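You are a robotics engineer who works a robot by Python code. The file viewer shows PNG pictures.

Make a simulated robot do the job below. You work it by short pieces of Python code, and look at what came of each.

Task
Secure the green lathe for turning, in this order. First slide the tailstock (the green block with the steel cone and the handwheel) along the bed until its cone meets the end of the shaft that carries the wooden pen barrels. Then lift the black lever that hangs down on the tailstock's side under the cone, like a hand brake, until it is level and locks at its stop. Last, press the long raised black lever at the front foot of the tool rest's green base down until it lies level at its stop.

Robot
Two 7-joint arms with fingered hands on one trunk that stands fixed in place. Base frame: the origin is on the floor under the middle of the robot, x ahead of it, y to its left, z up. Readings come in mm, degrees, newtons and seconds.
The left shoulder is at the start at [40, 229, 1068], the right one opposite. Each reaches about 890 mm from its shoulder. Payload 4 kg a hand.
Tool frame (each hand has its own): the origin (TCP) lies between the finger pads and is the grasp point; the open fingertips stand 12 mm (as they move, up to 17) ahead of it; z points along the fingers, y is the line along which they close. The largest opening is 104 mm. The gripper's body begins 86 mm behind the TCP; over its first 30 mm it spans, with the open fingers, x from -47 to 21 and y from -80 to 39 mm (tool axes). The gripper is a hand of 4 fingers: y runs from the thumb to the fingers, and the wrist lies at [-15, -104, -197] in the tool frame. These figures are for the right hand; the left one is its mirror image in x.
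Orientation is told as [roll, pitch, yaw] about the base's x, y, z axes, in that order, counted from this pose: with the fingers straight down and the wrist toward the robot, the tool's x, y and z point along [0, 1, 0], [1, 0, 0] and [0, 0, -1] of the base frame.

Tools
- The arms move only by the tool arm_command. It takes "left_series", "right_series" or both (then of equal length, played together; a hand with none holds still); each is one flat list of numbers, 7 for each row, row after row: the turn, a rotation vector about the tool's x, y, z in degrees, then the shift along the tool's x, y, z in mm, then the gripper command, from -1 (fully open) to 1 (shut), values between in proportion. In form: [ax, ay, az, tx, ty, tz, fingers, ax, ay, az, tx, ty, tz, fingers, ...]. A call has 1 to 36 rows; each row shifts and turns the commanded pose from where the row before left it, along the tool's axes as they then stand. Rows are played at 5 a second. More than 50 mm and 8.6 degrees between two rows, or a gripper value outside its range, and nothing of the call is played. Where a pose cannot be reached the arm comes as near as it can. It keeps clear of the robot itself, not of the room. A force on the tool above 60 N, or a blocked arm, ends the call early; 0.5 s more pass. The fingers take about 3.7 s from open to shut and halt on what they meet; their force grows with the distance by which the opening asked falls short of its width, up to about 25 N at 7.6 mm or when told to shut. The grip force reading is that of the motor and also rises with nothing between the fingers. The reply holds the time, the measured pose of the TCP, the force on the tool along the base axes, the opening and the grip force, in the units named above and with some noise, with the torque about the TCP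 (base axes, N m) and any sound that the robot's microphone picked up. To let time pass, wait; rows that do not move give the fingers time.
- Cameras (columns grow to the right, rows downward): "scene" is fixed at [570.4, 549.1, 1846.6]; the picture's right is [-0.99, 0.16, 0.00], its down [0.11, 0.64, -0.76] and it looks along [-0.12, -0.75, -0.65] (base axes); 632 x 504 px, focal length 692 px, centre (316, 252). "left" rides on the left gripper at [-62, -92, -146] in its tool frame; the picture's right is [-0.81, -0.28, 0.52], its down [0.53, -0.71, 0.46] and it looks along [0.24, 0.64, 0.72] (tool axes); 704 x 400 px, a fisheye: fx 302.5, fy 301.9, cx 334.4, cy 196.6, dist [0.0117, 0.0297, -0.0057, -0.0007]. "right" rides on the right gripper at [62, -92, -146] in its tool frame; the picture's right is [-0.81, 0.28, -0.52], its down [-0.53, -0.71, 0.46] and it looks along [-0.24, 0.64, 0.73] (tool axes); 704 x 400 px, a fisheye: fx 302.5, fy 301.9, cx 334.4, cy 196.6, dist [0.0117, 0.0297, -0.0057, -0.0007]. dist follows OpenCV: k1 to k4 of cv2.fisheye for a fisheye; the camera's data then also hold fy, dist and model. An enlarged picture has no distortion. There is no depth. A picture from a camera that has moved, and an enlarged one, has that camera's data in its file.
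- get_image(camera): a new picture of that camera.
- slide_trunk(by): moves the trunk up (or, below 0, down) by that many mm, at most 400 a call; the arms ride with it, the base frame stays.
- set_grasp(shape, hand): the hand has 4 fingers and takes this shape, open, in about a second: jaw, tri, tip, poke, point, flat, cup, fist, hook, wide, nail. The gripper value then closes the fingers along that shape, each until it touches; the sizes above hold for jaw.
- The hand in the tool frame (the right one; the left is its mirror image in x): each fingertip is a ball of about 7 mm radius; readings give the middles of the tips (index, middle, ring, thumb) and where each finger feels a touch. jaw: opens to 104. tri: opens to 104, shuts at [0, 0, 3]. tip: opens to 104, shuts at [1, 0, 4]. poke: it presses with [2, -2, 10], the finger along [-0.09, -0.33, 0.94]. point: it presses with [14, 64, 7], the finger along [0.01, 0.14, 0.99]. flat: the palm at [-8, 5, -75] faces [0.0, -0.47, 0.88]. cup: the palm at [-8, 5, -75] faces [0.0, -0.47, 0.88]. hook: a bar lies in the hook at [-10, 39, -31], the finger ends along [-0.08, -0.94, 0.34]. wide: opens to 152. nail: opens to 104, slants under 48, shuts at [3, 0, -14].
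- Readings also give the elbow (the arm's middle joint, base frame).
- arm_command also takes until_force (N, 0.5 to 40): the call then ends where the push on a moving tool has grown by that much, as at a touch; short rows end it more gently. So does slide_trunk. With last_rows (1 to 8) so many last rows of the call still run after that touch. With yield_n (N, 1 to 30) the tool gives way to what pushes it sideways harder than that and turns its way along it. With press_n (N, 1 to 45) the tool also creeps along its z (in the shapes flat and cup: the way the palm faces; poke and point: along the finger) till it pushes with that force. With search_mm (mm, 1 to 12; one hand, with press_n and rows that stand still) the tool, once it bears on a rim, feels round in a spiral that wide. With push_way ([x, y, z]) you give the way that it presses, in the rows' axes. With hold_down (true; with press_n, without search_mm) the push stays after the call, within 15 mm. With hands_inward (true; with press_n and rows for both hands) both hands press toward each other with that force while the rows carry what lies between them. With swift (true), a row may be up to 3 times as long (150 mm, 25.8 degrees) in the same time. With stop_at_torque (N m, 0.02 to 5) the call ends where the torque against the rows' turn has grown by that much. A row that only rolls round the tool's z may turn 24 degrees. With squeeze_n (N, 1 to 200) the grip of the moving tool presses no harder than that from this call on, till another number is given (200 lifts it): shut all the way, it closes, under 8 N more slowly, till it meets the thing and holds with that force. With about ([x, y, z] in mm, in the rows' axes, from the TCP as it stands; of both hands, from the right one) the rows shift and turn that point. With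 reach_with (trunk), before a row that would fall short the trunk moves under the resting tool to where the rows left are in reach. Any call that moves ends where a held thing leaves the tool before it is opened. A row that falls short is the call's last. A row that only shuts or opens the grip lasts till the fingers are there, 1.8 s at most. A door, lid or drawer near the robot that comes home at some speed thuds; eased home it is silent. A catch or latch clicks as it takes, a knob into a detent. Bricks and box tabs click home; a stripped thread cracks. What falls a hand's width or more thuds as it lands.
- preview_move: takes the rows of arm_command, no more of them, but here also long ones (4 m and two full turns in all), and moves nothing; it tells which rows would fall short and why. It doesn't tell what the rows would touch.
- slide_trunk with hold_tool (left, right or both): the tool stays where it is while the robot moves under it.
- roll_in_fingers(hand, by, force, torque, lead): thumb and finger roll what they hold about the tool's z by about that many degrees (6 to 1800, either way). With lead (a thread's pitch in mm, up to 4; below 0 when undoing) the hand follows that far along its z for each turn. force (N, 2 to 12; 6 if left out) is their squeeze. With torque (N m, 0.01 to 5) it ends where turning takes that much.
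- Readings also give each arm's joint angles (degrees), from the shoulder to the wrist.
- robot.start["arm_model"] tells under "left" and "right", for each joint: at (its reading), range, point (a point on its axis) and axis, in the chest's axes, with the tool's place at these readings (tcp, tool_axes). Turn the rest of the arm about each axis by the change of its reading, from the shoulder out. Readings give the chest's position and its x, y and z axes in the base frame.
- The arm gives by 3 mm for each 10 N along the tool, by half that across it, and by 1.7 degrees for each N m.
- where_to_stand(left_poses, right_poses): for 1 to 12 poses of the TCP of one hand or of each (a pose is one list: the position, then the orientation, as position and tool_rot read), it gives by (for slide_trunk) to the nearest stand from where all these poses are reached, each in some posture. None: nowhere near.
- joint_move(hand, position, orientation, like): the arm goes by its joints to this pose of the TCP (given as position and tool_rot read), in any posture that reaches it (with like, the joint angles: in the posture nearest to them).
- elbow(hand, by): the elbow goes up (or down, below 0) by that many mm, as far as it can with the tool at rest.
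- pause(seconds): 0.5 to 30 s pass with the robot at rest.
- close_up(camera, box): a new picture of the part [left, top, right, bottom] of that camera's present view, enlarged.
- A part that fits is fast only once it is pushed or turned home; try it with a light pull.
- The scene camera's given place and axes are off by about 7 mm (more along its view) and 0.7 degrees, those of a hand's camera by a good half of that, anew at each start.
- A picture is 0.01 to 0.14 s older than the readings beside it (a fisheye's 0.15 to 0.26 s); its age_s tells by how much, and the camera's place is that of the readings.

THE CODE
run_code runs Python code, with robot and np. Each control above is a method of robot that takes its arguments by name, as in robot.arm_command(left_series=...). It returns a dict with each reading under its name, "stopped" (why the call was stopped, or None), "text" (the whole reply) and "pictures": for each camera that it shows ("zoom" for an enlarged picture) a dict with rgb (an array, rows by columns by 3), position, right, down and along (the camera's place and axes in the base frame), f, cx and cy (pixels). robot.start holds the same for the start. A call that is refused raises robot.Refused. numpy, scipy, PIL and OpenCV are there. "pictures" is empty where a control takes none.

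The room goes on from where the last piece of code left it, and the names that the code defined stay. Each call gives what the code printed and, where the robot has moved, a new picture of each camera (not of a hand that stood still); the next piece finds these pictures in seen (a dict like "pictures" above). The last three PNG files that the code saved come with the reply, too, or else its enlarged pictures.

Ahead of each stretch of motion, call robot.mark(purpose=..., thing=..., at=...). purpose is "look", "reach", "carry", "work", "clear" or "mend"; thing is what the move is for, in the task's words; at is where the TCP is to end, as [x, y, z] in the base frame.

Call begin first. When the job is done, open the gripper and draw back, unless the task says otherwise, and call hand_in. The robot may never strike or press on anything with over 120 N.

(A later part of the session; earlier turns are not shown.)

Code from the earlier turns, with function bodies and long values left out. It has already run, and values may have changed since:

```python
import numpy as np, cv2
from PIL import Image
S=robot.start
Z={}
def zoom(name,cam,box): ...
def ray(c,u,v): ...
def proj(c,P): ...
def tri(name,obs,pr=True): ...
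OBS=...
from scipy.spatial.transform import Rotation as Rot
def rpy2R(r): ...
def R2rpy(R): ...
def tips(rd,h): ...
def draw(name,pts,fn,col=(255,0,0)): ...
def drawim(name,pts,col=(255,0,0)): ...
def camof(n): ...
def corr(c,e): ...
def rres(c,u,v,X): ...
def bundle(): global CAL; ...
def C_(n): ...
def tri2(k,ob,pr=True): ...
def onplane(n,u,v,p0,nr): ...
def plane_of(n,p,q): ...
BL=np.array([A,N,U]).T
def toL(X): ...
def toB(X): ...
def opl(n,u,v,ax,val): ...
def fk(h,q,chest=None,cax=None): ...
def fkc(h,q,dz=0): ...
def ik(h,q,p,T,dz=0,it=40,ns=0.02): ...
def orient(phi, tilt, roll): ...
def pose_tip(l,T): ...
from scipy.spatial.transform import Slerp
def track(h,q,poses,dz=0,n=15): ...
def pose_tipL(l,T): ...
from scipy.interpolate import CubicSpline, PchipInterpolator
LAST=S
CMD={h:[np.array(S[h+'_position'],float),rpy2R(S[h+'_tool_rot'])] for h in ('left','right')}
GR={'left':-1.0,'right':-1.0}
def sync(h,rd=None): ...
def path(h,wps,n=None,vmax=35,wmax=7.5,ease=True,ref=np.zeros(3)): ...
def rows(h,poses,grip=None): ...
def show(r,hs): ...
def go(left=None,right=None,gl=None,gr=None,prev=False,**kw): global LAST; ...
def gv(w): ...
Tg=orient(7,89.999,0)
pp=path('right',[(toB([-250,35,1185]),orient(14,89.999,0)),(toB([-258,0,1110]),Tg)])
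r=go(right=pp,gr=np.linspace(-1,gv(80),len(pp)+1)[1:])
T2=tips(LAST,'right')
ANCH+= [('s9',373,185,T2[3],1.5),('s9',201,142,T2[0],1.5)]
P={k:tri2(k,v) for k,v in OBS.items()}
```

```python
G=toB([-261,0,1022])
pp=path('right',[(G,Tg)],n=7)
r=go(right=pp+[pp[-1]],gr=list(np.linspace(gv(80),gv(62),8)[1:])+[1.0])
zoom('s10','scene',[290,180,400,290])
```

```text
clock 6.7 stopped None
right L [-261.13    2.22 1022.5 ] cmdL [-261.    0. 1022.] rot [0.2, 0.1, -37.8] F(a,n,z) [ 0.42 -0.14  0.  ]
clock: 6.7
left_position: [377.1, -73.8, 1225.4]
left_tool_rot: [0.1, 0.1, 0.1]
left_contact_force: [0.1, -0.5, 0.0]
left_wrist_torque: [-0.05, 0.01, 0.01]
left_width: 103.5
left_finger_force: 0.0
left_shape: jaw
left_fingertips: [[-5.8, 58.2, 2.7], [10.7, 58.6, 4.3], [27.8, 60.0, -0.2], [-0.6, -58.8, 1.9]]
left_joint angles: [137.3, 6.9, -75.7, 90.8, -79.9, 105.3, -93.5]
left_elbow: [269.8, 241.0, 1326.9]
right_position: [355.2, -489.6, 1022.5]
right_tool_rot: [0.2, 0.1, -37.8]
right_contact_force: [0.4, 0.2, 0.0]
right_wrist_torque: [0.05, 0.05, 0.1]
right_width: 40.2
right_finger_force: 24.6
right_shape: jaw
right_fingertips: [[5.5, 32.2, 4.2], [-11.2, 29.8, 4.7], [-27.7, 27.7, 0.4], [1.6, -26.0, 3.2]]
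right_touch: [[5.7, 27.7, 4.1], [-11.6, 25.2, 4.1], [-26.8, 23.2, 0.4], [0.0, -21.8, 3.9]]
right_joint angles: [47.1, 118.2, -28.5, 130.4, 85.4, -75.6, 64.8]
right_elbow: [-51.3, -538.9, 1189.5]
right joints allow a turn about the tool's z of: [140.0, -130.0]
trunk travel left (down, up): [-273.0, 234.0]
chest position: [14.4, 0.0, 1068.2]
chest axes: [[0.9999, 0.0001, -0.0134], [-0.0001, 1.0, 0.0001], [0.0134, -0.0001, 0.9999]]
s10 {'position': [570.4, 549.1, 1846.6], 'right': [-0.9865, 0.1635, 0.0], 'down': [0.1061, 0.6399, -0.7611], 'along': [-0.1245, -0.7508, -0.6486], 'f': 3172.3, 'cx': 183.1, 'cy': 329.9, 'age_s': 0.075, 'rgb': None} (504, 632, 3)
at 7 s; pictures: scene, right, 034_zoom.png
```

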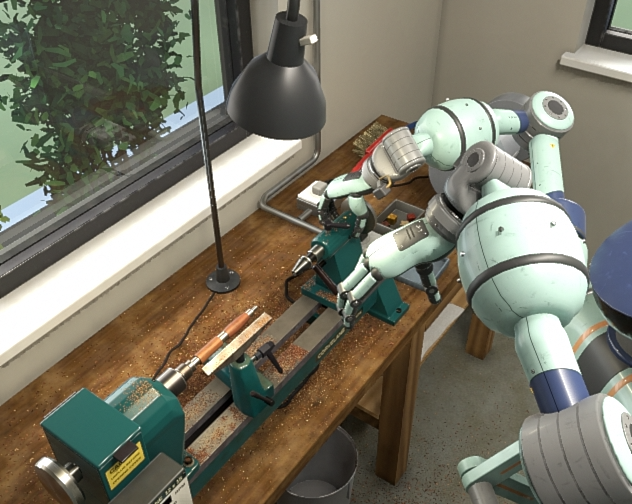

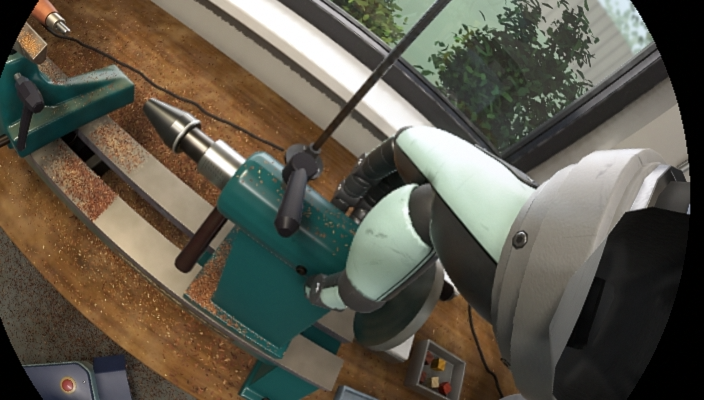

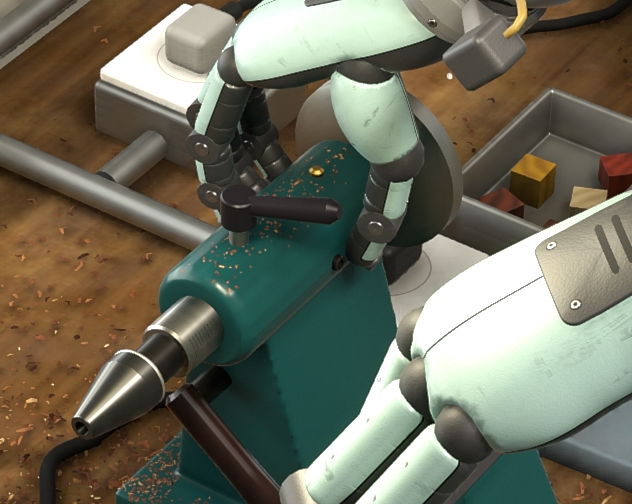

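```python
Z['Rg0']=seen['right']
robot.mark(purpose='work',thing='tailstock',at=toB([-154,0,1022]).tolist())
pp=[(toB([-261+s,0,1022]),Tg) for s in (4,9,14,19,24)]
r=go(right=pp,until_force=28)
zoom('s11','scene',[290,180,400,290])
```

```text
clock 8.2 stopped None
right L [-240.76    1.9  1022.9 ] cmdL [-237.   -0. 1022.] rot [0.1, 0.1, -38.2] F(a,n,z) [-6.86 -0.48  0.8 ]
clock: 8.2
left_position: [376.5, -73.9, 1225.7]
left_tool_rot: [0.1, 0.0, 0.1]
left_contact_force: [0.8, 0.5, 0.1]
left_wrist_torque: [0.05, 0.0, -0.01]
left_width: 103.5
left_finger_force: 0.1
left_shape: jaw
left_fingertips: [[-5.8, 58.2, 2.7], [10.7, 58.6, 4.3], [27.8, 60.0, -0.2], [-0.6, -58.8, 1.9]]
left_joint angles: [137.3, 6.9, -75.7, 90.8, -79.9, 105.3, -93.5]
left_elbow: [269.8, 241.0, 1326.9]
right_position: [369.8, -475.4, 1022.9]
right_tool_rot: [0.1, 0.1, -38.2]
right_contact_force: [-4.5, -5.2, 0.8]
right_wrist_torque: [0.0, 0.07, -0.08]
right_width: 39.2
right_finger_force: 24.7
right_shape: jaw
right_fingertips: [[4.8, 31.5, 4.0], [-11.2, 29.7, 3.8], [-27.7, 27.7, 0.4], [-1.6, -26.2, 2.3]]
right_touch: [[5.3, 26.3, 3.8], [-10.4, 24.9, 5.1], [-26.8, 23.0, 1.1], [-1.5, -22.2, 4.0]]
right_joint angles: [41.5, 113.9, -21.4, 130.0, 83.7, -79.7, 68.5]
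right_elbow: [-22.4, -547.3, 1184.7]
right joints allow a turn about the tool's z of: [130.0, -130.0]
trunk travel left (down, up): [-273.0, 234.0]
chest position: [13.5, -0.1, 1066.6]
chest axes: [[0.9999, -0.0001, -0.0124], [0.0001, 1.0, 0.0003], [0.0124, -0.0003, 0.9999]]
s11 {'position': [570.4, 549.1, 1846.6], 'right': [-0.9865, 0.1635, 0.0], 'down': [0.1061, 0.6399, -0.7611], 'along': [-0.1245, -0.7508, -0.6486], 'f': 3172.3, 'cx': 183.1, 'cy': 329.9, 'age_s': 0.106, 'rgb': None} (504, 632, 3)
at 8 s; pictures: scene, right, 037_zoom.png
```

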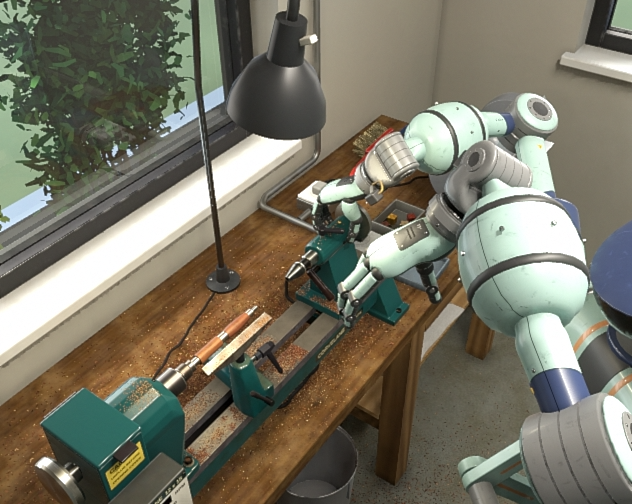

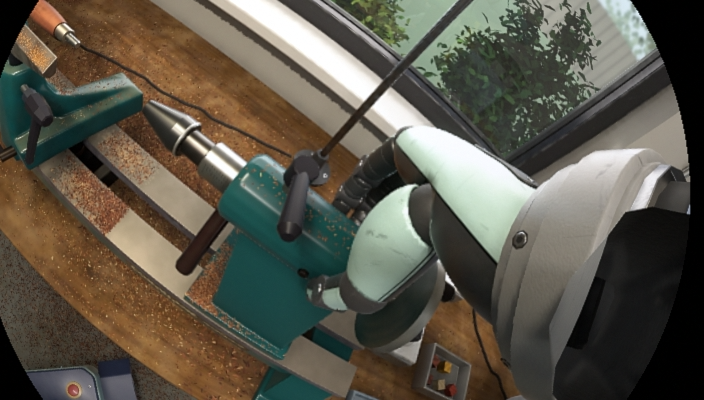

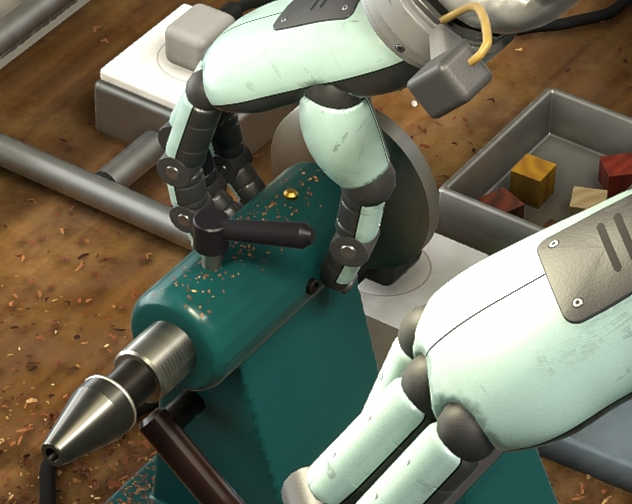

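```python
def show(r,hs):
    print('clock',r['clock'],'stopped',r['stopped'])
    for h in hs:
        print(h,'L',toL(r[h+'_position']),'cmdL',toL(CMD[h][0]),'F(a,n,z)',np.array(r[h+'_contact_force'])@BL)
    other=[h for h in ('left','right') if h not in hs]
    print('\n'.join(l for l in r['text'].split('\n') if not any(l.startswith(o) for o in other) and not l.startswith(('chest ax','trunk'))))
pp=[(toB([-237+s,0,1022]),Tg) for s in np.arange(5,111,5)]
r=go(right=pp,until_force=11)
zoom('s12','scene',[225,265,309,349])
zoom('l8','left',[470,85,550,165])
```

```text
clock 13.2 stopped stopped in row 22 (right hand): the force on the tool changed by as much as was asked; the commanded pose now lies on the row's line, as far along as the tool got
right L [-138.44    1.66 1022.2 ] cmdL [-138.44    1.66 1022.2 ] F(a,n,z) [-5.16 -0.63  2.4 ]
clock: 13.2
right_position: [442.2, -403.1, 1022.2]
right_tool_rot: [-0.4, 0.3, -38.0]
right_contact_force: [-3.2, -4.1, 2.4]
right_wrist_torque: [0.09, 0.14, -0.06]
right_width: 39.1
right_finger_force: 25.3
right_shape: jaw
right_fingertips: [[4.8, 31.5, 4.0], [-11.2, 29.7, 3.8], [-27.7, 27.7, 0.4], [-2.1, -26.9, 3.4]]
right_touch: [[4.8, 27.4, 3.0], [-10.8, 24.3, 3.2], [-27.2, 22.7, 0.9], [-3.5, -21.7, 1.7]]
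right_joint angles: [-1.3, 119.8, 15.8, 125.5, 84.9, -76.4, 82.9]
right_elbow: [75.0, -522.3, 1244.1]
right joints allow a turn about the tool's z of: [120.0, -220.0]
chest position: [12.7, 0.0, 1066.7]
stopped in row 22 (right hand): the force on the tool changed by as much as was asked; the commanded pose now lies on the row's line, as far along as the tool got
s12 {'position': [570.4, 549.1, 1846.6], 'right': [-0.9865, 0.1635, 0.0], 'down': [0.1061, 0.6399, -0.7611], 'along': [-0.1245, -0.7508, -0.6486], 'f': 4154.2, 'cx': 610.0, 'cy': -78.0, 'age_s': 0.071, 'rgb': None} (504, 632, 3)
l8 {'position': [280.7, -136.8, 1372.4], 'right': [-0.2741, -0.8097, -0.519], 'down': [-0.7141, 0.5328, -0.4541], 'along': [0.6441, 0.2461, -0.7242], 'f': 1701.7, 'cx': -818.2, 'cy': 841.9, 'age_s': 0.225, 'rgb': None} (704, 704, 3)
at 13 s; pictures: scene, right, 040_zoom.png, 041_zoom.png
```

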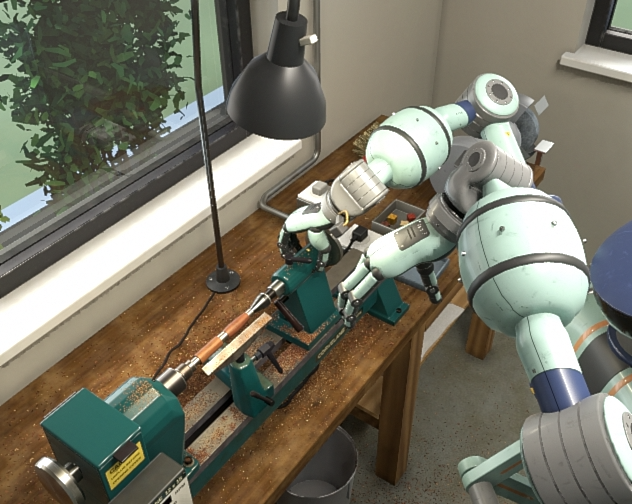

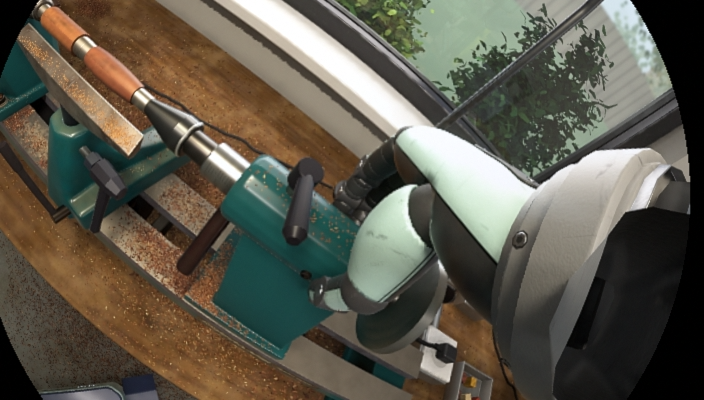

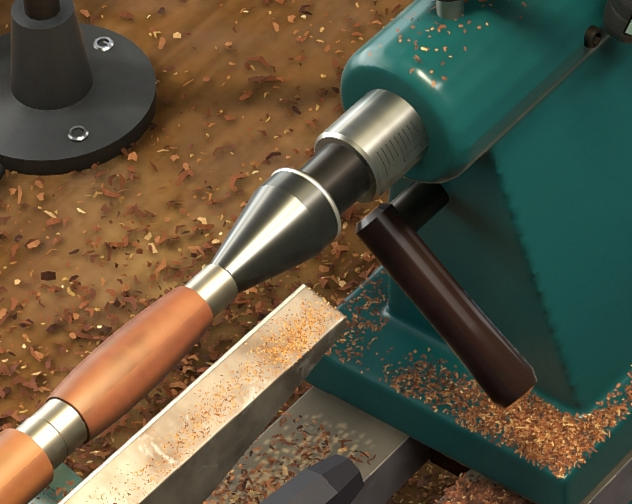

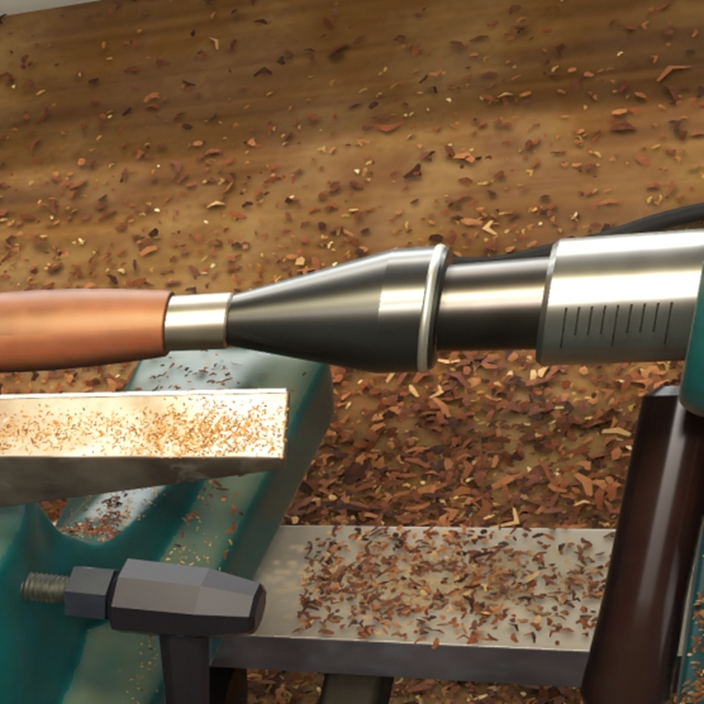

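```python
zoom('r10','right',[150,180,260,300])
zoom('l9','left',[515,120,595,200])
zoom('s13','scene',[225,340,309,424])
```

```text
r10 {'position': [409.8, -297.5, 1169.9], 'right': [-0.2782, -0.8073, 0.5205], 'down': [-0.8932, 0.0182, -0.4492], 'along': [0.3531, -0.5899, -0.7262], 'f': 1497.8, 'cx': 1080.0, 'cy': 95.2, 'age_s': 0.185, 'rgb': None} (704, 704, 3)
l9 {'position': [280.7, -136.8, 1372.4], 'right': [-0.2741, -0.8097, -0.519], 'down': [-0.7141, 0.5328, -0.4541], 'along': [0.6441, 0.2461, -0.7242], 'f': 1465.8, 'cx': -987.1, 'cy': 590.3, 'age_s': 0.225, 'rgb': None} (704, 704, 3)
s13 {'position': [570.4, 549.1, 1846.6], 'right': [-0.9865, 0.1635, 0.0], 'down': [0.1061, 0.6399, -0.7611], 'along': [-0.1245, -0.7508, -0.6486], 'f': 4154.2, 'cx': 610.0, 'cy': -528.0, 'age_s': 0.071, 'rgb': None} (504, 632, 3)
at 13 s; pictures: 043_zoom.png, 044_zoom.png, 045_zoom.png
```

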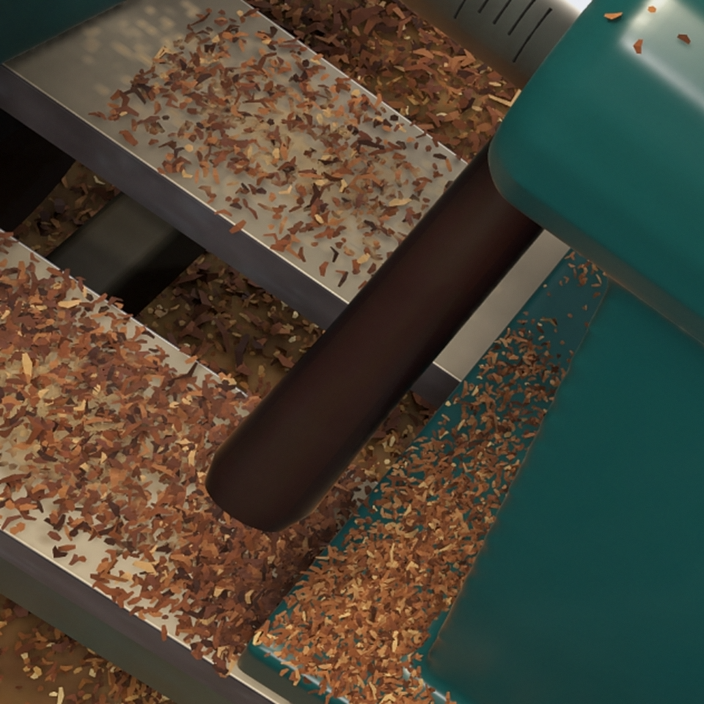

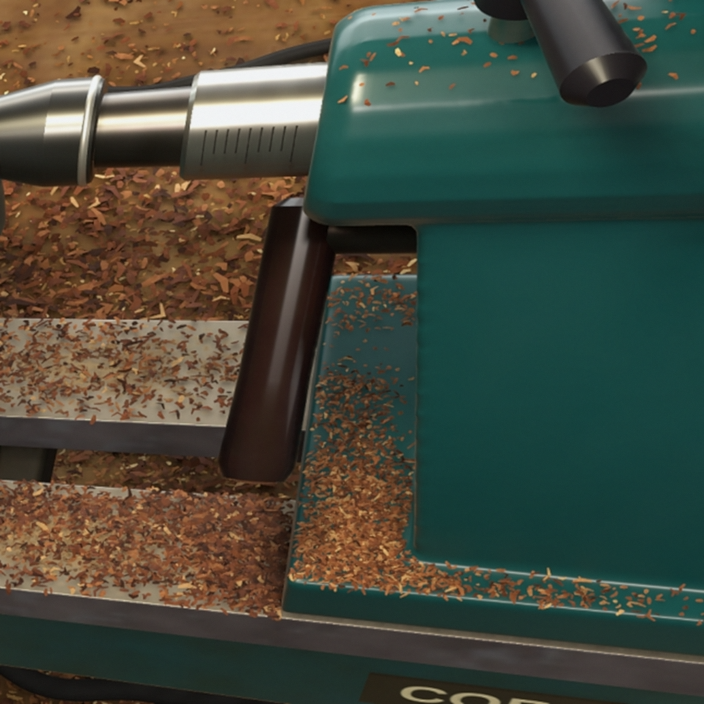

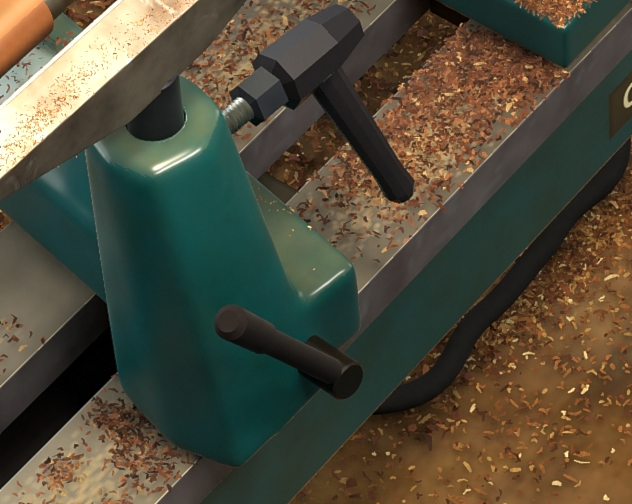

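```python
Z['Rg1']=robot.get_image(camera='right')['pictures']['right']
zoom('rw2','right',[0,0,704,400])
OBS['lev2_tip']=[('r10',252,499),('l9',257,472),('s12',519,392)]
OBS['lev2_top']=[('l9',300,202),('s12',372,217)]
OBS['base2_corner']=[('r10',240,666),('l9',283,611),('s13',566,66)]
OBS['cone2']=[('l8',230,320),('s12',225,277),('Rg1',146,106)]
bundle()
P={k:tri2(k,v,False) for k,v in OBS.items()}
for k in P: print(k,toL(P[k]))
print('axle',toL(tri2('',[('s12',436,195),('l9',414,232)])), opl('s12',436,195,0,-93),opl('s12',398,221,0,-73))
print('body corner',toL(tri2('',[('s12',577,411),('l9',412,560),('r10',428,672)])))
print('body top corner',toL(tri2('',[('s12',493,153),('l9',419,228),('r10',610,285)])))
print('clamp head',toL(tri2('',[('s13',349,20),('l8',257,609),('r2',375,532)])))
print('clamp root',toL(tri2('',[('s13',228,121),('l8',24,586),('r2',343,403)])))
print('post top front L',toL(tri2('',[('s13',157,172),('l2',276,375)])),'R',toL(tri2('',[('s13',200,140),('l2',316,361)])))
print('post foot',toL(tri2('',[('s13',234,465),('l2',254,553)])),opl('s13',234,465,2,871),opl('s13',150,435,2,871),opl('s13',122,398,2,871))
print('rest hub end',toL(tri2('',[('s13',347,381),('l2',323,577),('r2',158,498)])))
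print('rest lev root',toL(tri2('',[('s13',330,371),('l2',320,563),('r2',172,484)])))
print('rest lev tip',toL(tri2('',[('s13',230,321),('l2',162,475),('r2',170,280)])))
print('box',toL(tri2('',[('L',346,149),('R',214,51),('S',161,454)])),toL(tri2('',[('S',186,468),('L',332,172),('R',192,43)])))
```

```text
rw2 {'position': [409.8, -297.5, 1169.9], 'right': [-0.2782, -0.8073, 0.5205], 'down': [-0.8932, 0.0182, -0.4492], 'along': [0.3531, -0.5899, -0.7262], 'f': 164.1, 'cx': 351.9, 'cy': 351.9, 'age_s': 0.185, 'rgb': None} (704, 704, 3)
[[-7.   -8.44 -2.37  0.35 -0.1   0.21]
 [-3.22 -0.07  3.8  -0.19  0.53  0.23]
 [ 2.34  0.27 -8.62  0.06 -0.19  0.47]] 34.712811775027745
s3 0.8; s3 0.5; s4 0.3; s4 0.8; r4 3.2; r5 0.4; r5 0.8; l5 1.4; l6 0.7; l6 0.2; r3 0.8; r3 0.9; r3 0.5; r6 0.9; s9 2.0; s9 0.7; 
cone_tip [-106.42   -0.89 1020.2 ]
shaft_end [  -1.08   -0.83 1019.95]
rest_lev_tip [111.23  76.92 957.99]
rest_lev_hub_end [ 65.89  78.03 885.9 ]
ts_lev_tip [-186.22   42.06  932.58]
ts_lev_top [-186.71  -11.52  974.44]
rest_cornerA [  -0.76   17.64 1017.72]
rest_cornerB [  -1.89   31.07 1011.12]
rest_cornerC [ 152.32   14.37 1017.92]
rest_cornerD [ 153.31   27.28 1011.34]
clamp_tip [ 17.7   61.34 911.2 ]
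ts_base_corner [-198.88   50.19  886.98]
quill_lock_tip [-224.58   39.8  1071.89]
oiler [-273.12   -0.63 1043.34]
setscrew [-252.84   24.89 1018.93]
qlock_top [-214.23    0.47 1067.27]
bed_end1 [-385.8    53.72  868.72]
bed_end2 [-384.45   15.82  871.55]
foot_bolt [-355.7    93.38  780.1 ]
lampscrew1 [-203.65 -275.49  765.9 ]
lampscrew2 [-248.44 -300.17  767.23]
lev2_tip [-67.29  42.53 931.11]
lev2_top [-68.14 -12.33 973.38]
base2_corner [-79.34  50.47 868.46]
cone2 [  13.16    1.89 1022.19]
 [ 480.9  -373.97  969.23] [0.3 0.3]
axle [-90.49  -5.19 969.23] [-93.    -7.44 966.38] [-73.    -6.54 971.64]
 [ 440.1  -352.76  886.1 ] [2.  2.6 0.9]
body corner [-104.27   38.68  886.1 ]
 [ 465.73 -355.22 1002.36] [0.4 0.9 1.3]
body top corner [ -87.92   18.78 1002.36]
 [ 519.38 -278.37  955.16] [0.6 1.4 0.8]
clamp head [  4.38  35.03 955.16]
 [ 558.33 -243.34  958.16] [0.4 1.6 1.3]
clamp root [ 56.7   32.16 958.16]
 [ 578.61 -227.67  957.19] [1.6 1.6]
 [ 567.78 -237.11  961.97] [2. 2.]
post top front L [ 82.11  28.86 957.19] R [ 67.78  29.87 961.97]
 [ 566.86 -191.86  870.13] [0.2 0.2]
post foot [ 99.18  62.46 870.13] [ 99.61  62.7  871.  ] [105.49  36.25 871.  ] [100.16  21.09 871.  ]
 [ 532.48 -204.43  885.6 ] [0.3 0.9 0.7]
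rest hub end [ 66.01  77.94 885.6 ]
 [ 537.11 -205.96  889.78] [0.6 0.7 0.4]
rest lev root [ 68.19  73.59 889.78]
 [ 564.62 -173.08  958.46] [0.2 0.4 0.3]
rest lev tip [110.9   77.31 958.46]
 [ 704.14  -57.   1005.69] [15.2 15.6  5.6]
 [ 666.8   -18.21 1019.04] [ 4.7 18.4 18.2]
box [ 291.61   60.41 1005.69] [ 292.72  114.25 1019.04]
at 13 s; pictures: 047_zoom.png
```

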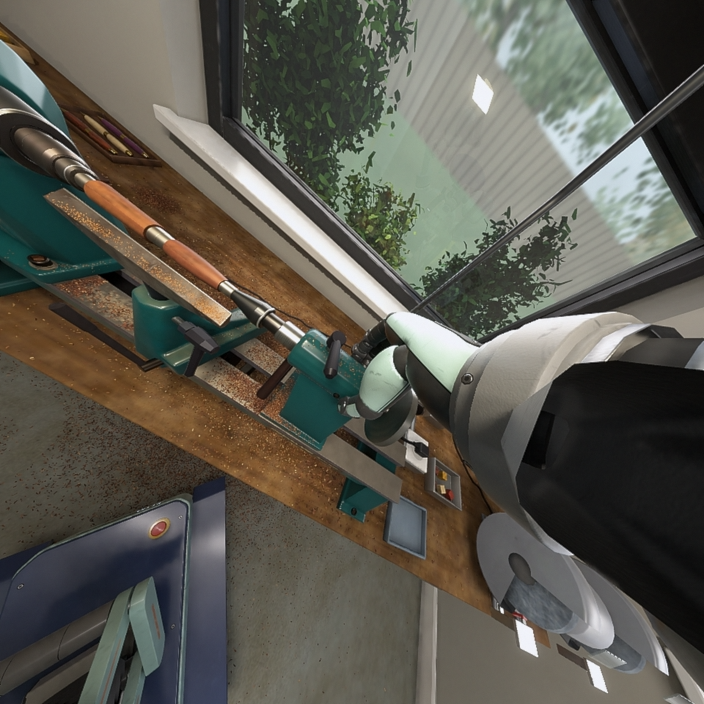

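```python
Tl=orient(-25,5,-170)
robot.mark(purpose='reach',thing='black lever on the tailstock',at=pose_tipL([-70,25,910],Tl)[0].tolist())
r=robot.set_grasp(shape='point',hand='left');LAST={**LAST,**r};show(r,['left','right'])
zoom('s14','scene',[330,200,470,335])
```

```text
clock 14.8 stopped None
left L [  47.31  281.63 1226.  ] cmdL [  48.01  279.08 1226.3 ] F(a,n,z) [0.64 0.07 0.3 ]
right L [-138.3     1.66 1022.2 ] cmdL [-138.44    1.66 1022.2 ] F(a,n,z) [-7.92 -0.41  2.2 ]
clock: 14.8
left_position: [375.0, -73.9, 1226.0]
left_tool_rot: [0.1, 0.0, 0.1]
left_contact_force: [0.4, 0.5, 0.3]
left_wrist_torque: [0.01, -0.01, 0.02]
left_width: 0.0
left_finger_force: 0.1
left_shape: point
left_fingertips: [[-13.5, 60.1, 2.0], [9.7, -8.3, -52.2], [24.7, -8.9, -56.4], [-19.4, 33.0, -26.1]]
left_joint angles: [137.3, 7.0, -75.6, 90.9, -79.9, 105.3, -93.5]
left_elbow: [269.1, 240.9, 1329.0]
right_position: [442.3, -403.0, 1022.2]
right_tool_rot: [-0.4, 0.2, -38.1]
right_contact_force: [-5.3, -5.9, 2.2]
right_wrist_torque: [0.06, 0.14, -0.09]
right_width: 39.1
right_finger_force: 25.0
right_shape: jaw
right_fingertips: [[4.7, 31.1, 3.8], [-11.2, 29.7, 3.8], [-27.7, 27.7, 0.4], [-2.1, -26.9, 3.4]]
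right_touch: [[5.2, 27.3, 3.1], [-11.1, 25.0, 3.1], [-26.3, 22.8, 1.3], [-2.9, -22.6, 2.9]]
right_joint angles: [-1.3, 119.8, 15.8, 125.4, 85.0, -76.5, 82.9]
right_elbow: [75.0, -522.3, 1244.1]
chest position: [13.0, 0.3, 1066.7]
s14 {'position': [570.4, 549.1, 1846.6], 'right': [-0.9865, 0.1635, 0.0], 'down': [0.1061, 0.6399, -0.7611], 'along': [-0.1245, -0.7508, -0.6486], 'f': 2584.8, 'cx': 2.4, 'cy': 194.1, 'age_s': 0.068, 'rgb': None} (504, 632, 3)
at 15 s; pictures: scene, left, 049_zoom.png
```

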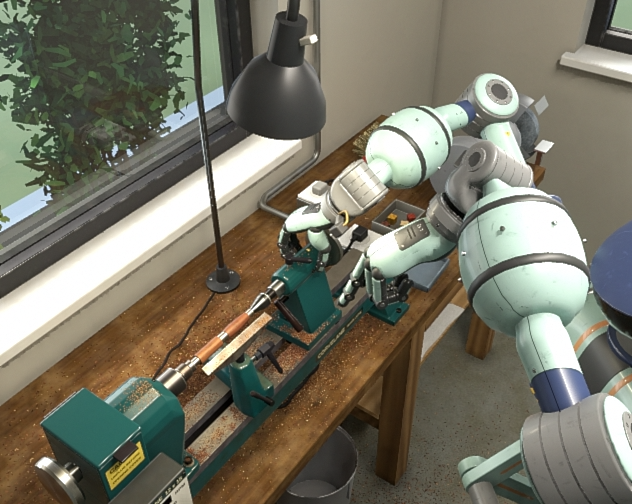

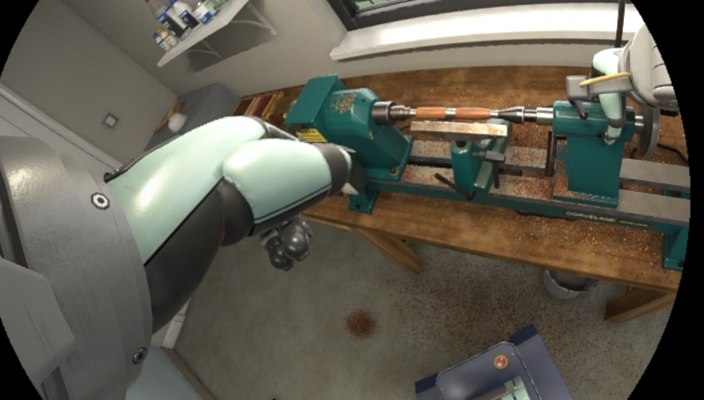

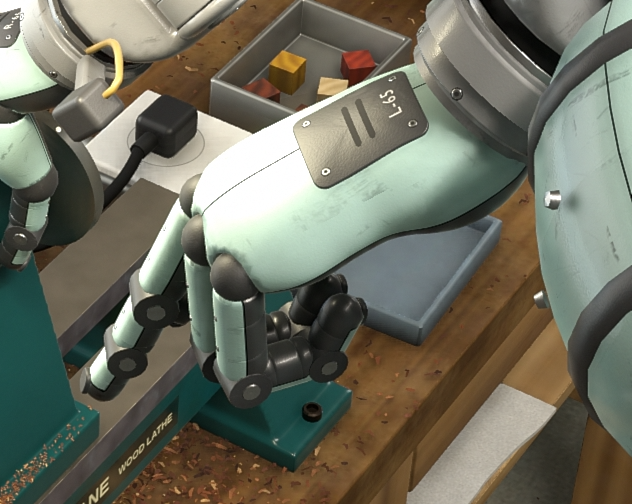

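```python
TIPL=np.array([-13.5,60.1,2.0]);WRL=np.array([15,-104,-197.])
HP=np.array([TIPL,[-19,33,-26],[8,14,-20],[27,14,-25],[-13,45,-70],[35,35,-70],[-62,-92,-146],WRL])
def trackrows(h,poses,q=None,every=3):
    q=LAST[h+'_joint angles'] if q is None else q
    for i,(p,T) in enumerate(poses):
        q,e1,e2=ik(h,q,p,T);_,_,pts,_=fkc(h,q)
        if i%every==0 or i==len(poses)-1: print(i,np.round(q),round(e1,1),'elb',np.round(pts[3]),'wr',np.round(pts[5]),'tipL',np.round(toL(p+T@TIPL)),'camL',np.round(toL(p+T@HP[6])))
    return q
for li in [(-35,5,-175),(-40,5,-180)]:
    Tl=orient(*li);d=Tl[:,2]@BL
    cross0=np.array([-67.5,35,905]);tip0=cross0+d*11
    pre=pose_tipL(tip0-d*55,Tl)
    pl=path('left',[pre],ref=WRL,vmax=30,wmax=7.5)
    print(li,len(pl),tip0);q=trackrows('left',pl)
    q=track('left',q,[pose_tipL(tip0,Tl),pose_tipL(tip0+[0,15,55],Tl)])
    go(left=pl+[pose_tipL(tip0,Tl),pose_tipL(tip0+[0,15,60],Tl)],prev=True)
```

```text
(-35, 5, -175) 20 [-73.79  26.02 904.04]
0 [137.   7. -76.  91. -79. 104. -91.] 0.0 elb [ 287.  241. 1324.] wr [ 275.  -62. 1418.] tipL [  79.  226. 1217.] camL [ -60.  297. 1368.]
3 [133.   7. -80.  97. -75.  96. -70.] 0.0 elb [ 307.  241. 1304.] wr [ 292.  -69. 1367.] tipL [  60.  218. 1150.] camL [ -51.  269. 1331.]
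6 [127.   6. -83. 101. -74.  86. -50.] 0.0 elb [ 331.  236. 1276.] wr [ 311.  -78. 1311.] tipL [  35.  202. 1085.] camL [ -34.  240. 1288.]
9 [121.   5. -86. 103. -77.  74. -31.] 0.0 elb [ 353.  229. 1243.] wr [ 330.  -87. 1255.] tipL [   7.  179. 1028.] camL [ -12.  214. 1242.]
12 [114.   4. -89. 104. -83.  62. -13.] 0.0 elb [ 372.  221. 1205.] wr [ 349.  -95. 1199.] tipL [-17. 148. 981.] camL [  12.  192. 1192.]
15 [107.   2. -92. 102. -93.  50.   6.] 0.0 elb [ 387.  212. 1163.] wr [ 368. -104. 1143.] tipL [-34. 111. 942.] camL [  38.  174. 1137.]
18 [ 100.    1.  -94.   99. -106.   42.   25.] 0.0 elb [ 396.  204. 1119.] wr [ 385. -111. 1093.] tipL [-42.  75. 912.] camL [  61.  162. 1083.]
19 [  99.    1.  -94.   99. -107.   41.   27.] 0.0 elb [ 397.  204. 1113.] wr [ 387. -112. 1087.] tipL [-42.  71. 909.] camL [  63.  160. 1077.]
[  96.   -8.  -93.   87. -105.   42.   22.] err 0.0 elbow [ 390.  150. 1099.] wrist [ 396. -166. 1082.] turn 0
[ 101.   -6.  -88.   90. -101.   46.   22.] err 0.0 elbow [ 389.  161. 1128.] wrist [ 386. -156. 1137.] turn 0
every row is in reach
left fingertips at the last pose, as now bent (base frame): [[458.0, -328.0, 963.0], [422.0, -285.0, 1033.0], [405.0, -284.0, 1035.0], [456.0, -302.0, 992.0]]
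(-40, 5, -180) 20 [-74.54  26.61 904.04]
0 [137.   7. -76.  91. -79. 104. -91.] 0.0 elb [ 287.  241. 1324.] wr [ 275.  -61. 1418.] tipL [  80.  227. 1216.] camL [ -60.  297. 1368.]
3 [133.   7. -80.  96. -74.  97. -71.] 0.0 elb [ 309.  242. 1302.] wr [ 297.  -68. 1368.] tipL [  64.  220. 1148.] camL [ -46.  267. 1330.]
6 [126.   7. -83. 100. -72.  87. -52.] 0.0 elb [ 334.  239. 1272.] wr [ 322.  -76. 1312.] tipL [  40.  206. 1080.] camL [ -26.  236. 1286.]
9 [120.   6. -86. 101. -73.  75. -35.] 0.0 elb [ 357.  233. 1236.] wr [ 346.  -83. 1257.] tipL [  12.  183. 1023.] camL [  -1.  207. 1239.]
12 [112.   5. -89. 101. -77.  63. -20.] 0.0 elb [ 376.  227. 1195.] wr [ 371.  -90. 1201.] tipL [-13. 151. 976.] camL [  27.  181. 1188.]
15 [105.   3. -91.  98. -83.  51.  -5.] 0.0 elb [ 390.  219. 1152.] wr [ 395.  -98. 1146.] tipL [-31. 113. 939.] camL [  56.  159. 1133.]
18 [ 98.   2. -93.  94. -90.  40.   9.] 0.0 elb [ 398.  212. 1111.] wr [ 418. -104. 1096.] tipL [-39.  73. 912.] camL [  81.  142. 1079.]
19 [ 97.   2. -93.  94. -91.  39.  11.] 0.0 elb [ 398.  211. 1106.] wr [ 420. -105. 1090.] tipL [-39.  69. 909.] camL [  84.  140. 1073.]
[ 95.  -7. -92.  82. -91.  41.   7.] err 0.0 elbow [ 392.  156. 1091.] wrist [ 425. -159. 1085.] turn 0
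[ 99.  -5. -87.  85. -88.  45.   9.] err 0.0 elbow [ 391.  167. 1120.] wrist [ 414. -149. 1140.] turn 0
every row is in reach
left fingertips at the last pose, as now bent (base frame): [[456.0, -328.0, 963.0], [430.0, -282.0, 1036.0], [414.0, -279.0, 1039.0], [459.0, -302.0, 993.0]]
at 15 s; pictures: scene
```

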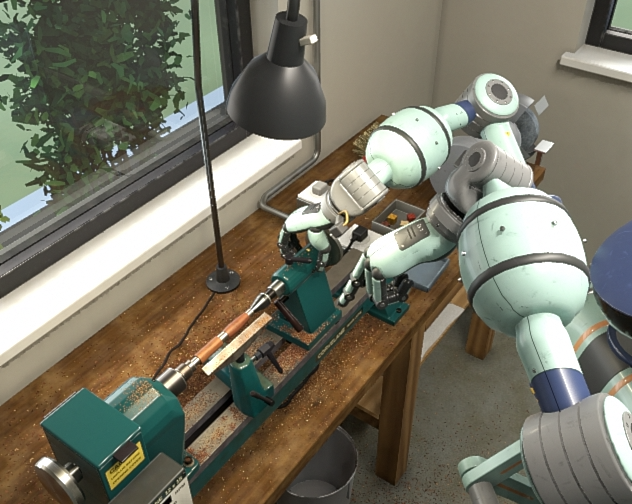

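```python
Tl=orient(-35,5,-175);dl=Tl[:,2]@BL
cross0=np.array([-67.5,35,906]);tip0=cross0+dl*11
pre=pose_tipL(tip0-dl*58,Tl)
pl=path('left',[pre],ref=WRL,vmax=30,wmax=7.5)
Tr=CMD['right'][1]
pr=path('right',[(toB([-140,2,1105]),Tr),(toB([-205,45,1170]),Tr)],n=13)
pr=pr+[pr[-1]]*(len(pl)-len(pr))
rr=go(left=pl,right=pr,gr=-1,prev=True)
if 'every row is in reach' in rr['text']:
    robot.mark(purpose='clear',thing='tailstock',at=pr[-1][0].tolist())
    r=go(right=[tuple(CMD['right'])],gr=gv(70))
    if r['right_width']>60 and not r['stopped']:
        robot.mark(purpose='reach',thing='black lever on the tailstock',at=pose_tipL(tip0,Tl)[0].tolist())
        r=go(left=pl,right=pr,gr=-1)
        zoom('s15','scene',[225,265,335,375])
```

```text
every row is in reach
left fingertips at the last pose, as now bent (base frame): [[458.0, -281.0, 909.0], [422.0, -239.0, 979.0], [405.0, -237.0, 981.0], [456.0, -256.0, 939.0]]
right fingertips at the last pose, as now bent (base frame): [[392.0, -434.0, 1166.0], [381.0, -446.0, 1166.0], [370.0, -457.0, 1170.0], [342.0, -403.0, 1167.0]]
clock 16.9 stopped None
right L [-136.89    1.09 1022.6 ] cmdL [-138.44    1.66 1022.2 ] F(a,n,z) [-0.78 -0.35  1.4 ]
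clock: 16.9
right_position: [443.7, -402.4, 1022.6]
right_tool_rot: [-0.4, 0.2, -38.0]
right_contact_force: [-0.3, -0.8, 1.4]
right_mean force: [-1.14, -1.03, 0.76]
right_wrist_torque: [0.02, 0.03, 0.0]
right_width: 71.1
right_finger_force: 0.0
right_shape: jaw
right_fingertips: [[5.0, 42.9, 3.6], [-10.6, 42.0, 4.5], [-27.5, 43.6, 0.5], [-0.7, -43.4, 2.9]]
right_joint angles: [-1.4, 119.9, 15.8, 125.5, 84.9, -76.3, 83.0]
right_elbow: [76.5, -525.8, 1246.6]
right joints allow a turn about the tool's z of: [120.0, -220.0]
chest position: [15.3, 1.0, 1066.3]
clock 21.9 stopped None
left L [-57.12  85.52 966.4 ] cmdL [-57.74  81.51 968.74] F(a,n,z) [ 0.28 -0.42 -0.4 ]
right L [-205.97   45.05 1169.7 ] cmdL [-205.   45. 1170.] F(a,n,z) [-0.28  0.42 -0.3 ]
clock: 21.9
left_position: [440.2, -286.3, 966.4]
left_tool_rot: [-44.9, 82.8, 55.0]
left_contact_force: [0.5, -0.1, -0.4]
left_wrist_torque: [0.02, 0.02, 0.03]
left_width: 0.0
left_finger_force: 0.0
left_shape: point
left_fingertips: [[-13.0, 58.6, 2.9], [8.6, -7.6, -58.2], [25.4, -10.1, -63.2], [-18.0, 30.2, -25.7]]
left_joint angles: [95.4, 1.9, -91.1, 100.3, -109.4, 45.0, 26.0]
left_elbow: [383.9, 212.8, 1099.7]
right_position: [363.8, -420.3, 1169.7]
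right_tool_rot: [-0.3, 0.0, -38.0]
right_contact_force: [-0.5, 0.1, -0.3]
right_wrist_torque: [0.02, -0.03, 0.0]
right_width: 96.7
right_finger_force: 0.1
right_shape: jaw
right_fingertips: [[6.1, 58.6, 2.6], [-11.3, 58.6, 4.0], [-28.1, 59.1, 0.0], [-0.5, -60.2, 2.5]]
right_joint angles: [19.8, 120.6, 20.3, 117.7, 101.6, -94.5, 66.5]
right_elbow: [5.1, -520.8, 1253.0]
left joints allow a turn about the tool's z of: [60.0, -200.0]
right joints allow a turn about the tool's z of: [80.0, -150.0]
chest position: [13.9, 0.2, 1068.7]
s15 {'position': [570.4, 549.1, 1846.6], 'right': [-0.9865, 0.1635, 0.0], 'down': [0.1061, 0.6399, -0.7611], 'along': [-0.1245, -0.7508, -0.6486], 'f': 3172.3, 'cx': 480.9, 'cy': -59.6, 'age_s': 0.066, 'rgb': None} (504, 632, 3)
at 23 s; pictures: scene, right, left, 057_zoom.png
```

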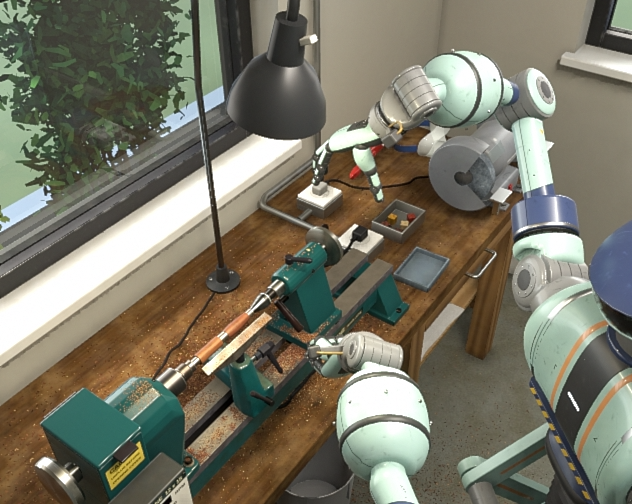

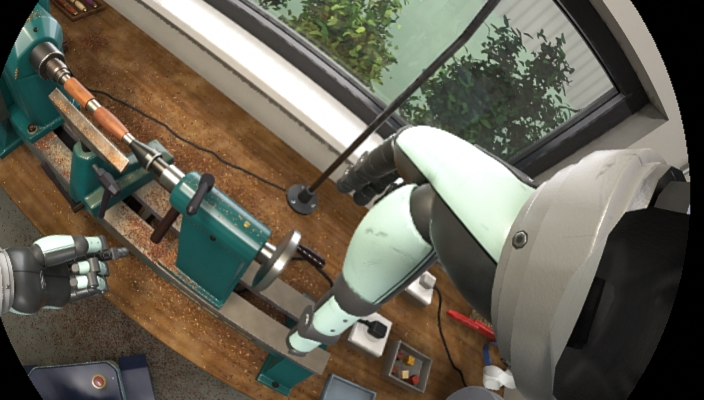

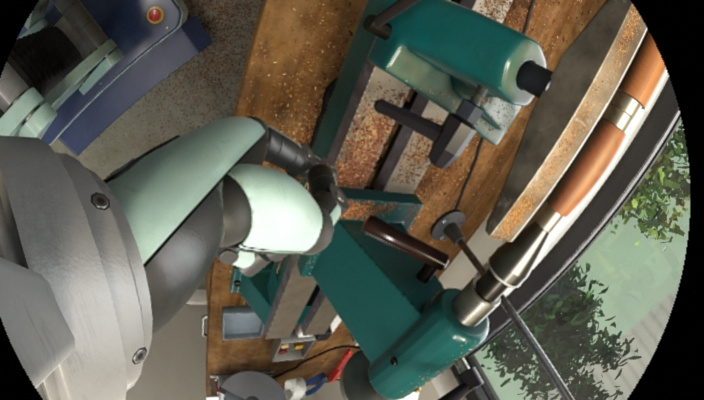

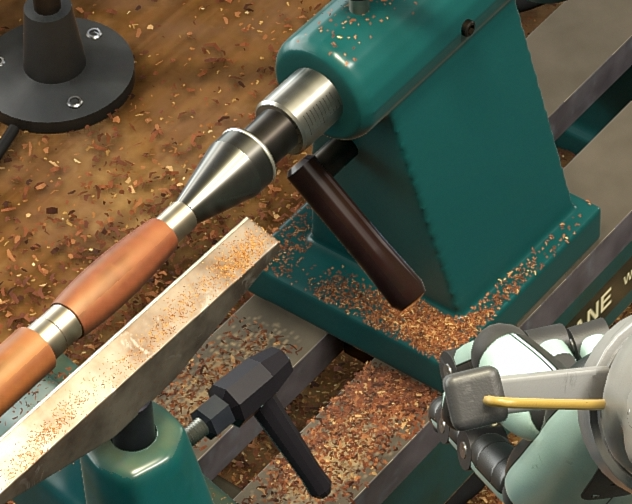

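```python
print(R2rpy(CMD['left'][1]), np.degrees(Rot.from_matrix(CMD['left'][1].T@rpy2R(LAST['left_tool_rot'])).as_rotvec()))
sync('left')
T3=tips(LAST,'left');print(toL(T3))
zoom('l10','left',[310,160,460,310])
zoom('r11','right',[90,195,190,285])
zoom('l11','left',[345,0,485,140])
def drawc(name,pts,col=(255,0,0)):
    im=np.ascontiguousarray(Z[name]['rgb']).copy()
    for p in np.atleast_2d(proj(C_(name),pts)):
        cv2.circle(im,(int(round(p[0])),int(round(p[1]))),3,col,1)
    return im
pts=[P['lev2_tip'],P['lev2_top'],toB([-67.5,-6,969.5]),T3[0],T3[3],P['base2_corner'],P['clamp_tip'],P['rest_lev_hub_end']]
Image.fromarray(drawc('l10',pts)).save('a.png');Image.fromarray(drawc('r11',pts)).save('b.png');Image.fromarray(drawc('l11',pts)).save('c.png')
```

```text
[-44.89  82.93  54.99] [-0.1  -0.02  0.09]
[[-40.99  76.91 909.15]
 [-31.81 137.82 978.35]
 [-42.9  151.55 979.78]
 [-24.11  96.75 940.31]]
l10 {'position': [467.0, -142.6, 1079.3], 'right': [0.8669, -0.3994, 0.2984], 'down': [-0.4942, -0.6092, 0.6203], 'along': [-0.066, -0.6852, -0.7254], 'f': 1288.4, 'cx': 109.2, 'cy': 166.3, 'age_s': 0.236, 'rgb': None} (704, 704, 3)
r11 {'position': [330.8, -309.5, 1316.1], 'right': [-0.2809, -0.8056, 0.5216], 'down': [-0.8907, 0.0164, -0.4544], 'along': [0.3575, -0.5922, -0.7221], 'f': 1309.9, 'cx': 1378.0, 'cy': 106.3, 'age_s': 0.192, 'rgb': None} (704, 704, 3)
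l11 {'position': [467.0, -142.6, 1079.3], 'right': [0.8669, -0.3994, 0.2984], 'down': [-0.4941, -0.6092, 0.6203], 'along': [-0.0659, -0.6852, -0.7254], 'f': 1106.6, 'cx': -16.9, 'cy': 914.0, 'age_s': 0.238, 'rgb': None} (704, 704, 3)
at 26 s; pictures: a.png, b.png, c.png
```

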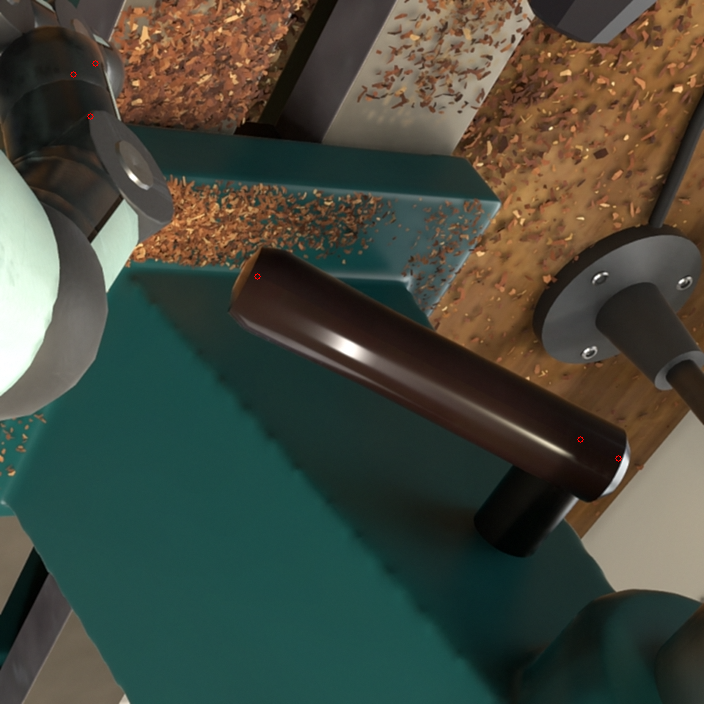

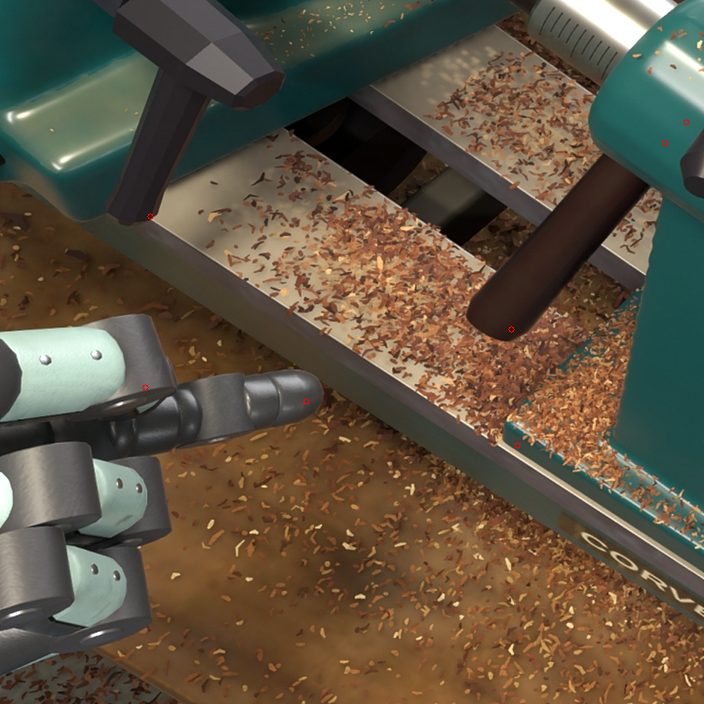

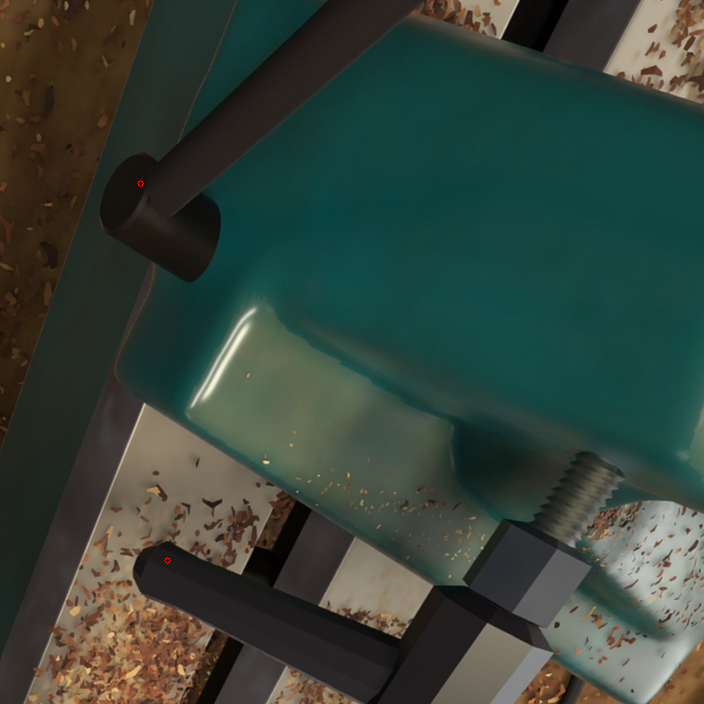

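```python
OBS['lev2_tip']+=[('l10',246,281),('r11',493,323)]
OBS['lev2_top']+=[('l10',614,468)]
OBS['rest_lev_hub_end']+=[('l11',127,190)]
OBS['clamp_tip']+=[('l11',152,567),('r11',129,214)]
OBS['base2_corner']+=[('r11',503,441)]
OBS['axle2']=[('s12',436,195),('l10',508,527)]
OBS['lampscrew1']+=[('l10',601,278)]
OBS['lampscrew2']+=[('l10',588,353)]
ANCH+=[('r11',298,394,T3[0],1.0)]
bundle()
P={k:tri2(k,v,k in('lev2_tip','lev2_top','rest_lev_hub_end','axle2')) for k,v in OBS.items()}
for k in P: print(k,toL(P[k]))
for a_ in (-67,-65): print(opl('l10',246,281,0,a_),opl('l10',574,447,0,a_),opl('l10',614,468,0,a_))
print(opl('r11',493,323,2,931),opl('r11',298,394,2,909))
```

```text
[[-6.05 -6.41  2.39  0.48 -0.12  0.17]
 [-1.89  0.74  3.49 -0.09  0.46  0.18]
 [ 2.06  0.62 -8.21  0.11 -0.14  0.34]] 52.47726702942808
s3 0.5; s3 0.4; s4 0.6; s4 0.5; r4 3.1; r5 0.3; r5 0.9; l5 2.7; l6 1.8; l6 1.2; r3 0.5; r3 0.3; r3 0.8; r6 0.6; s9 2.1; s9 1.1; r11 1.7; 
rest_lev_hub_end [ 531.05 -204.9   887.37] [0.1 1.2 0.6 0.6]
lev2_tip [ 462.63 -322.22  934.27] [1.5 2.4 0.4 1.  2.3]
lev2_top [ 500.68 -362.58  975.39] [0.8 0.5 0.4]
axle2 [ 480.56 -373.54  971.06] [0.3 0.3]
cone_tip [-106.99   -0.4  1020.93]
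shaft_end [  -1.89   -0.12 1020.9 ]
rest_lev_tip [109.93  77.43 959.15]
rest_lev_hub_end [ 64.67  78.62 887.37]
ts_lev_tip [-186.59   42.22  933.68]
ts_lev_top [-186.83  -10.8   975.66]
rest_cornerA [  -1.59   18.28 1018.64]
rest_cornerB [  -2.73   31.64 1012.06]
rest_cornerC [ 150.96   15.23 1018.9 ]
rest_cornerD [ 151.93   28.09 1012.34]
clamp_tip [ 17.1   63.21 914.25]
ts_base_corner [-199.22   49.92  887.21]
quill_lock_tip [-224.66   40.03 1072.69]
oiler [-272.92   -0.19 1044.43]
setscrew [-252.88   25.14 1019.97]
qlock_top [-214.3     0.91 1068.14]
bed_end1 [-385.37   53.43  870.82]
bed_end2 [-383.9    15.79  873.85]
foot_bolt [-355.66   92.92  782.42]
lampscrew1 [-203.54 -274.3   768.02]
lampscrew2 [-248.27 -298.84  769.14]
lev2_tip [-66.73  44.27 934.27]
lev2_top [-68.47 -11.17 975.39]
base2_corner [-78.77  51.91 872.53]
cone2 [  12.23    2.65 1022.92]
axle2 [-90.43  -4.65 971.06]
[-67.    44.87 933.46] [-67.    -3.68 972.14] [-67.    -9.28 976.86]
[-65.    46.8  935.71] [-65.    -0.99 973.78] [-65.    -6.5  978.43]
[-63.69  43.63 931.  ] [-39.2   76.53 909.  ]
at 26 s; pictures: none, as the robot has not moved
```

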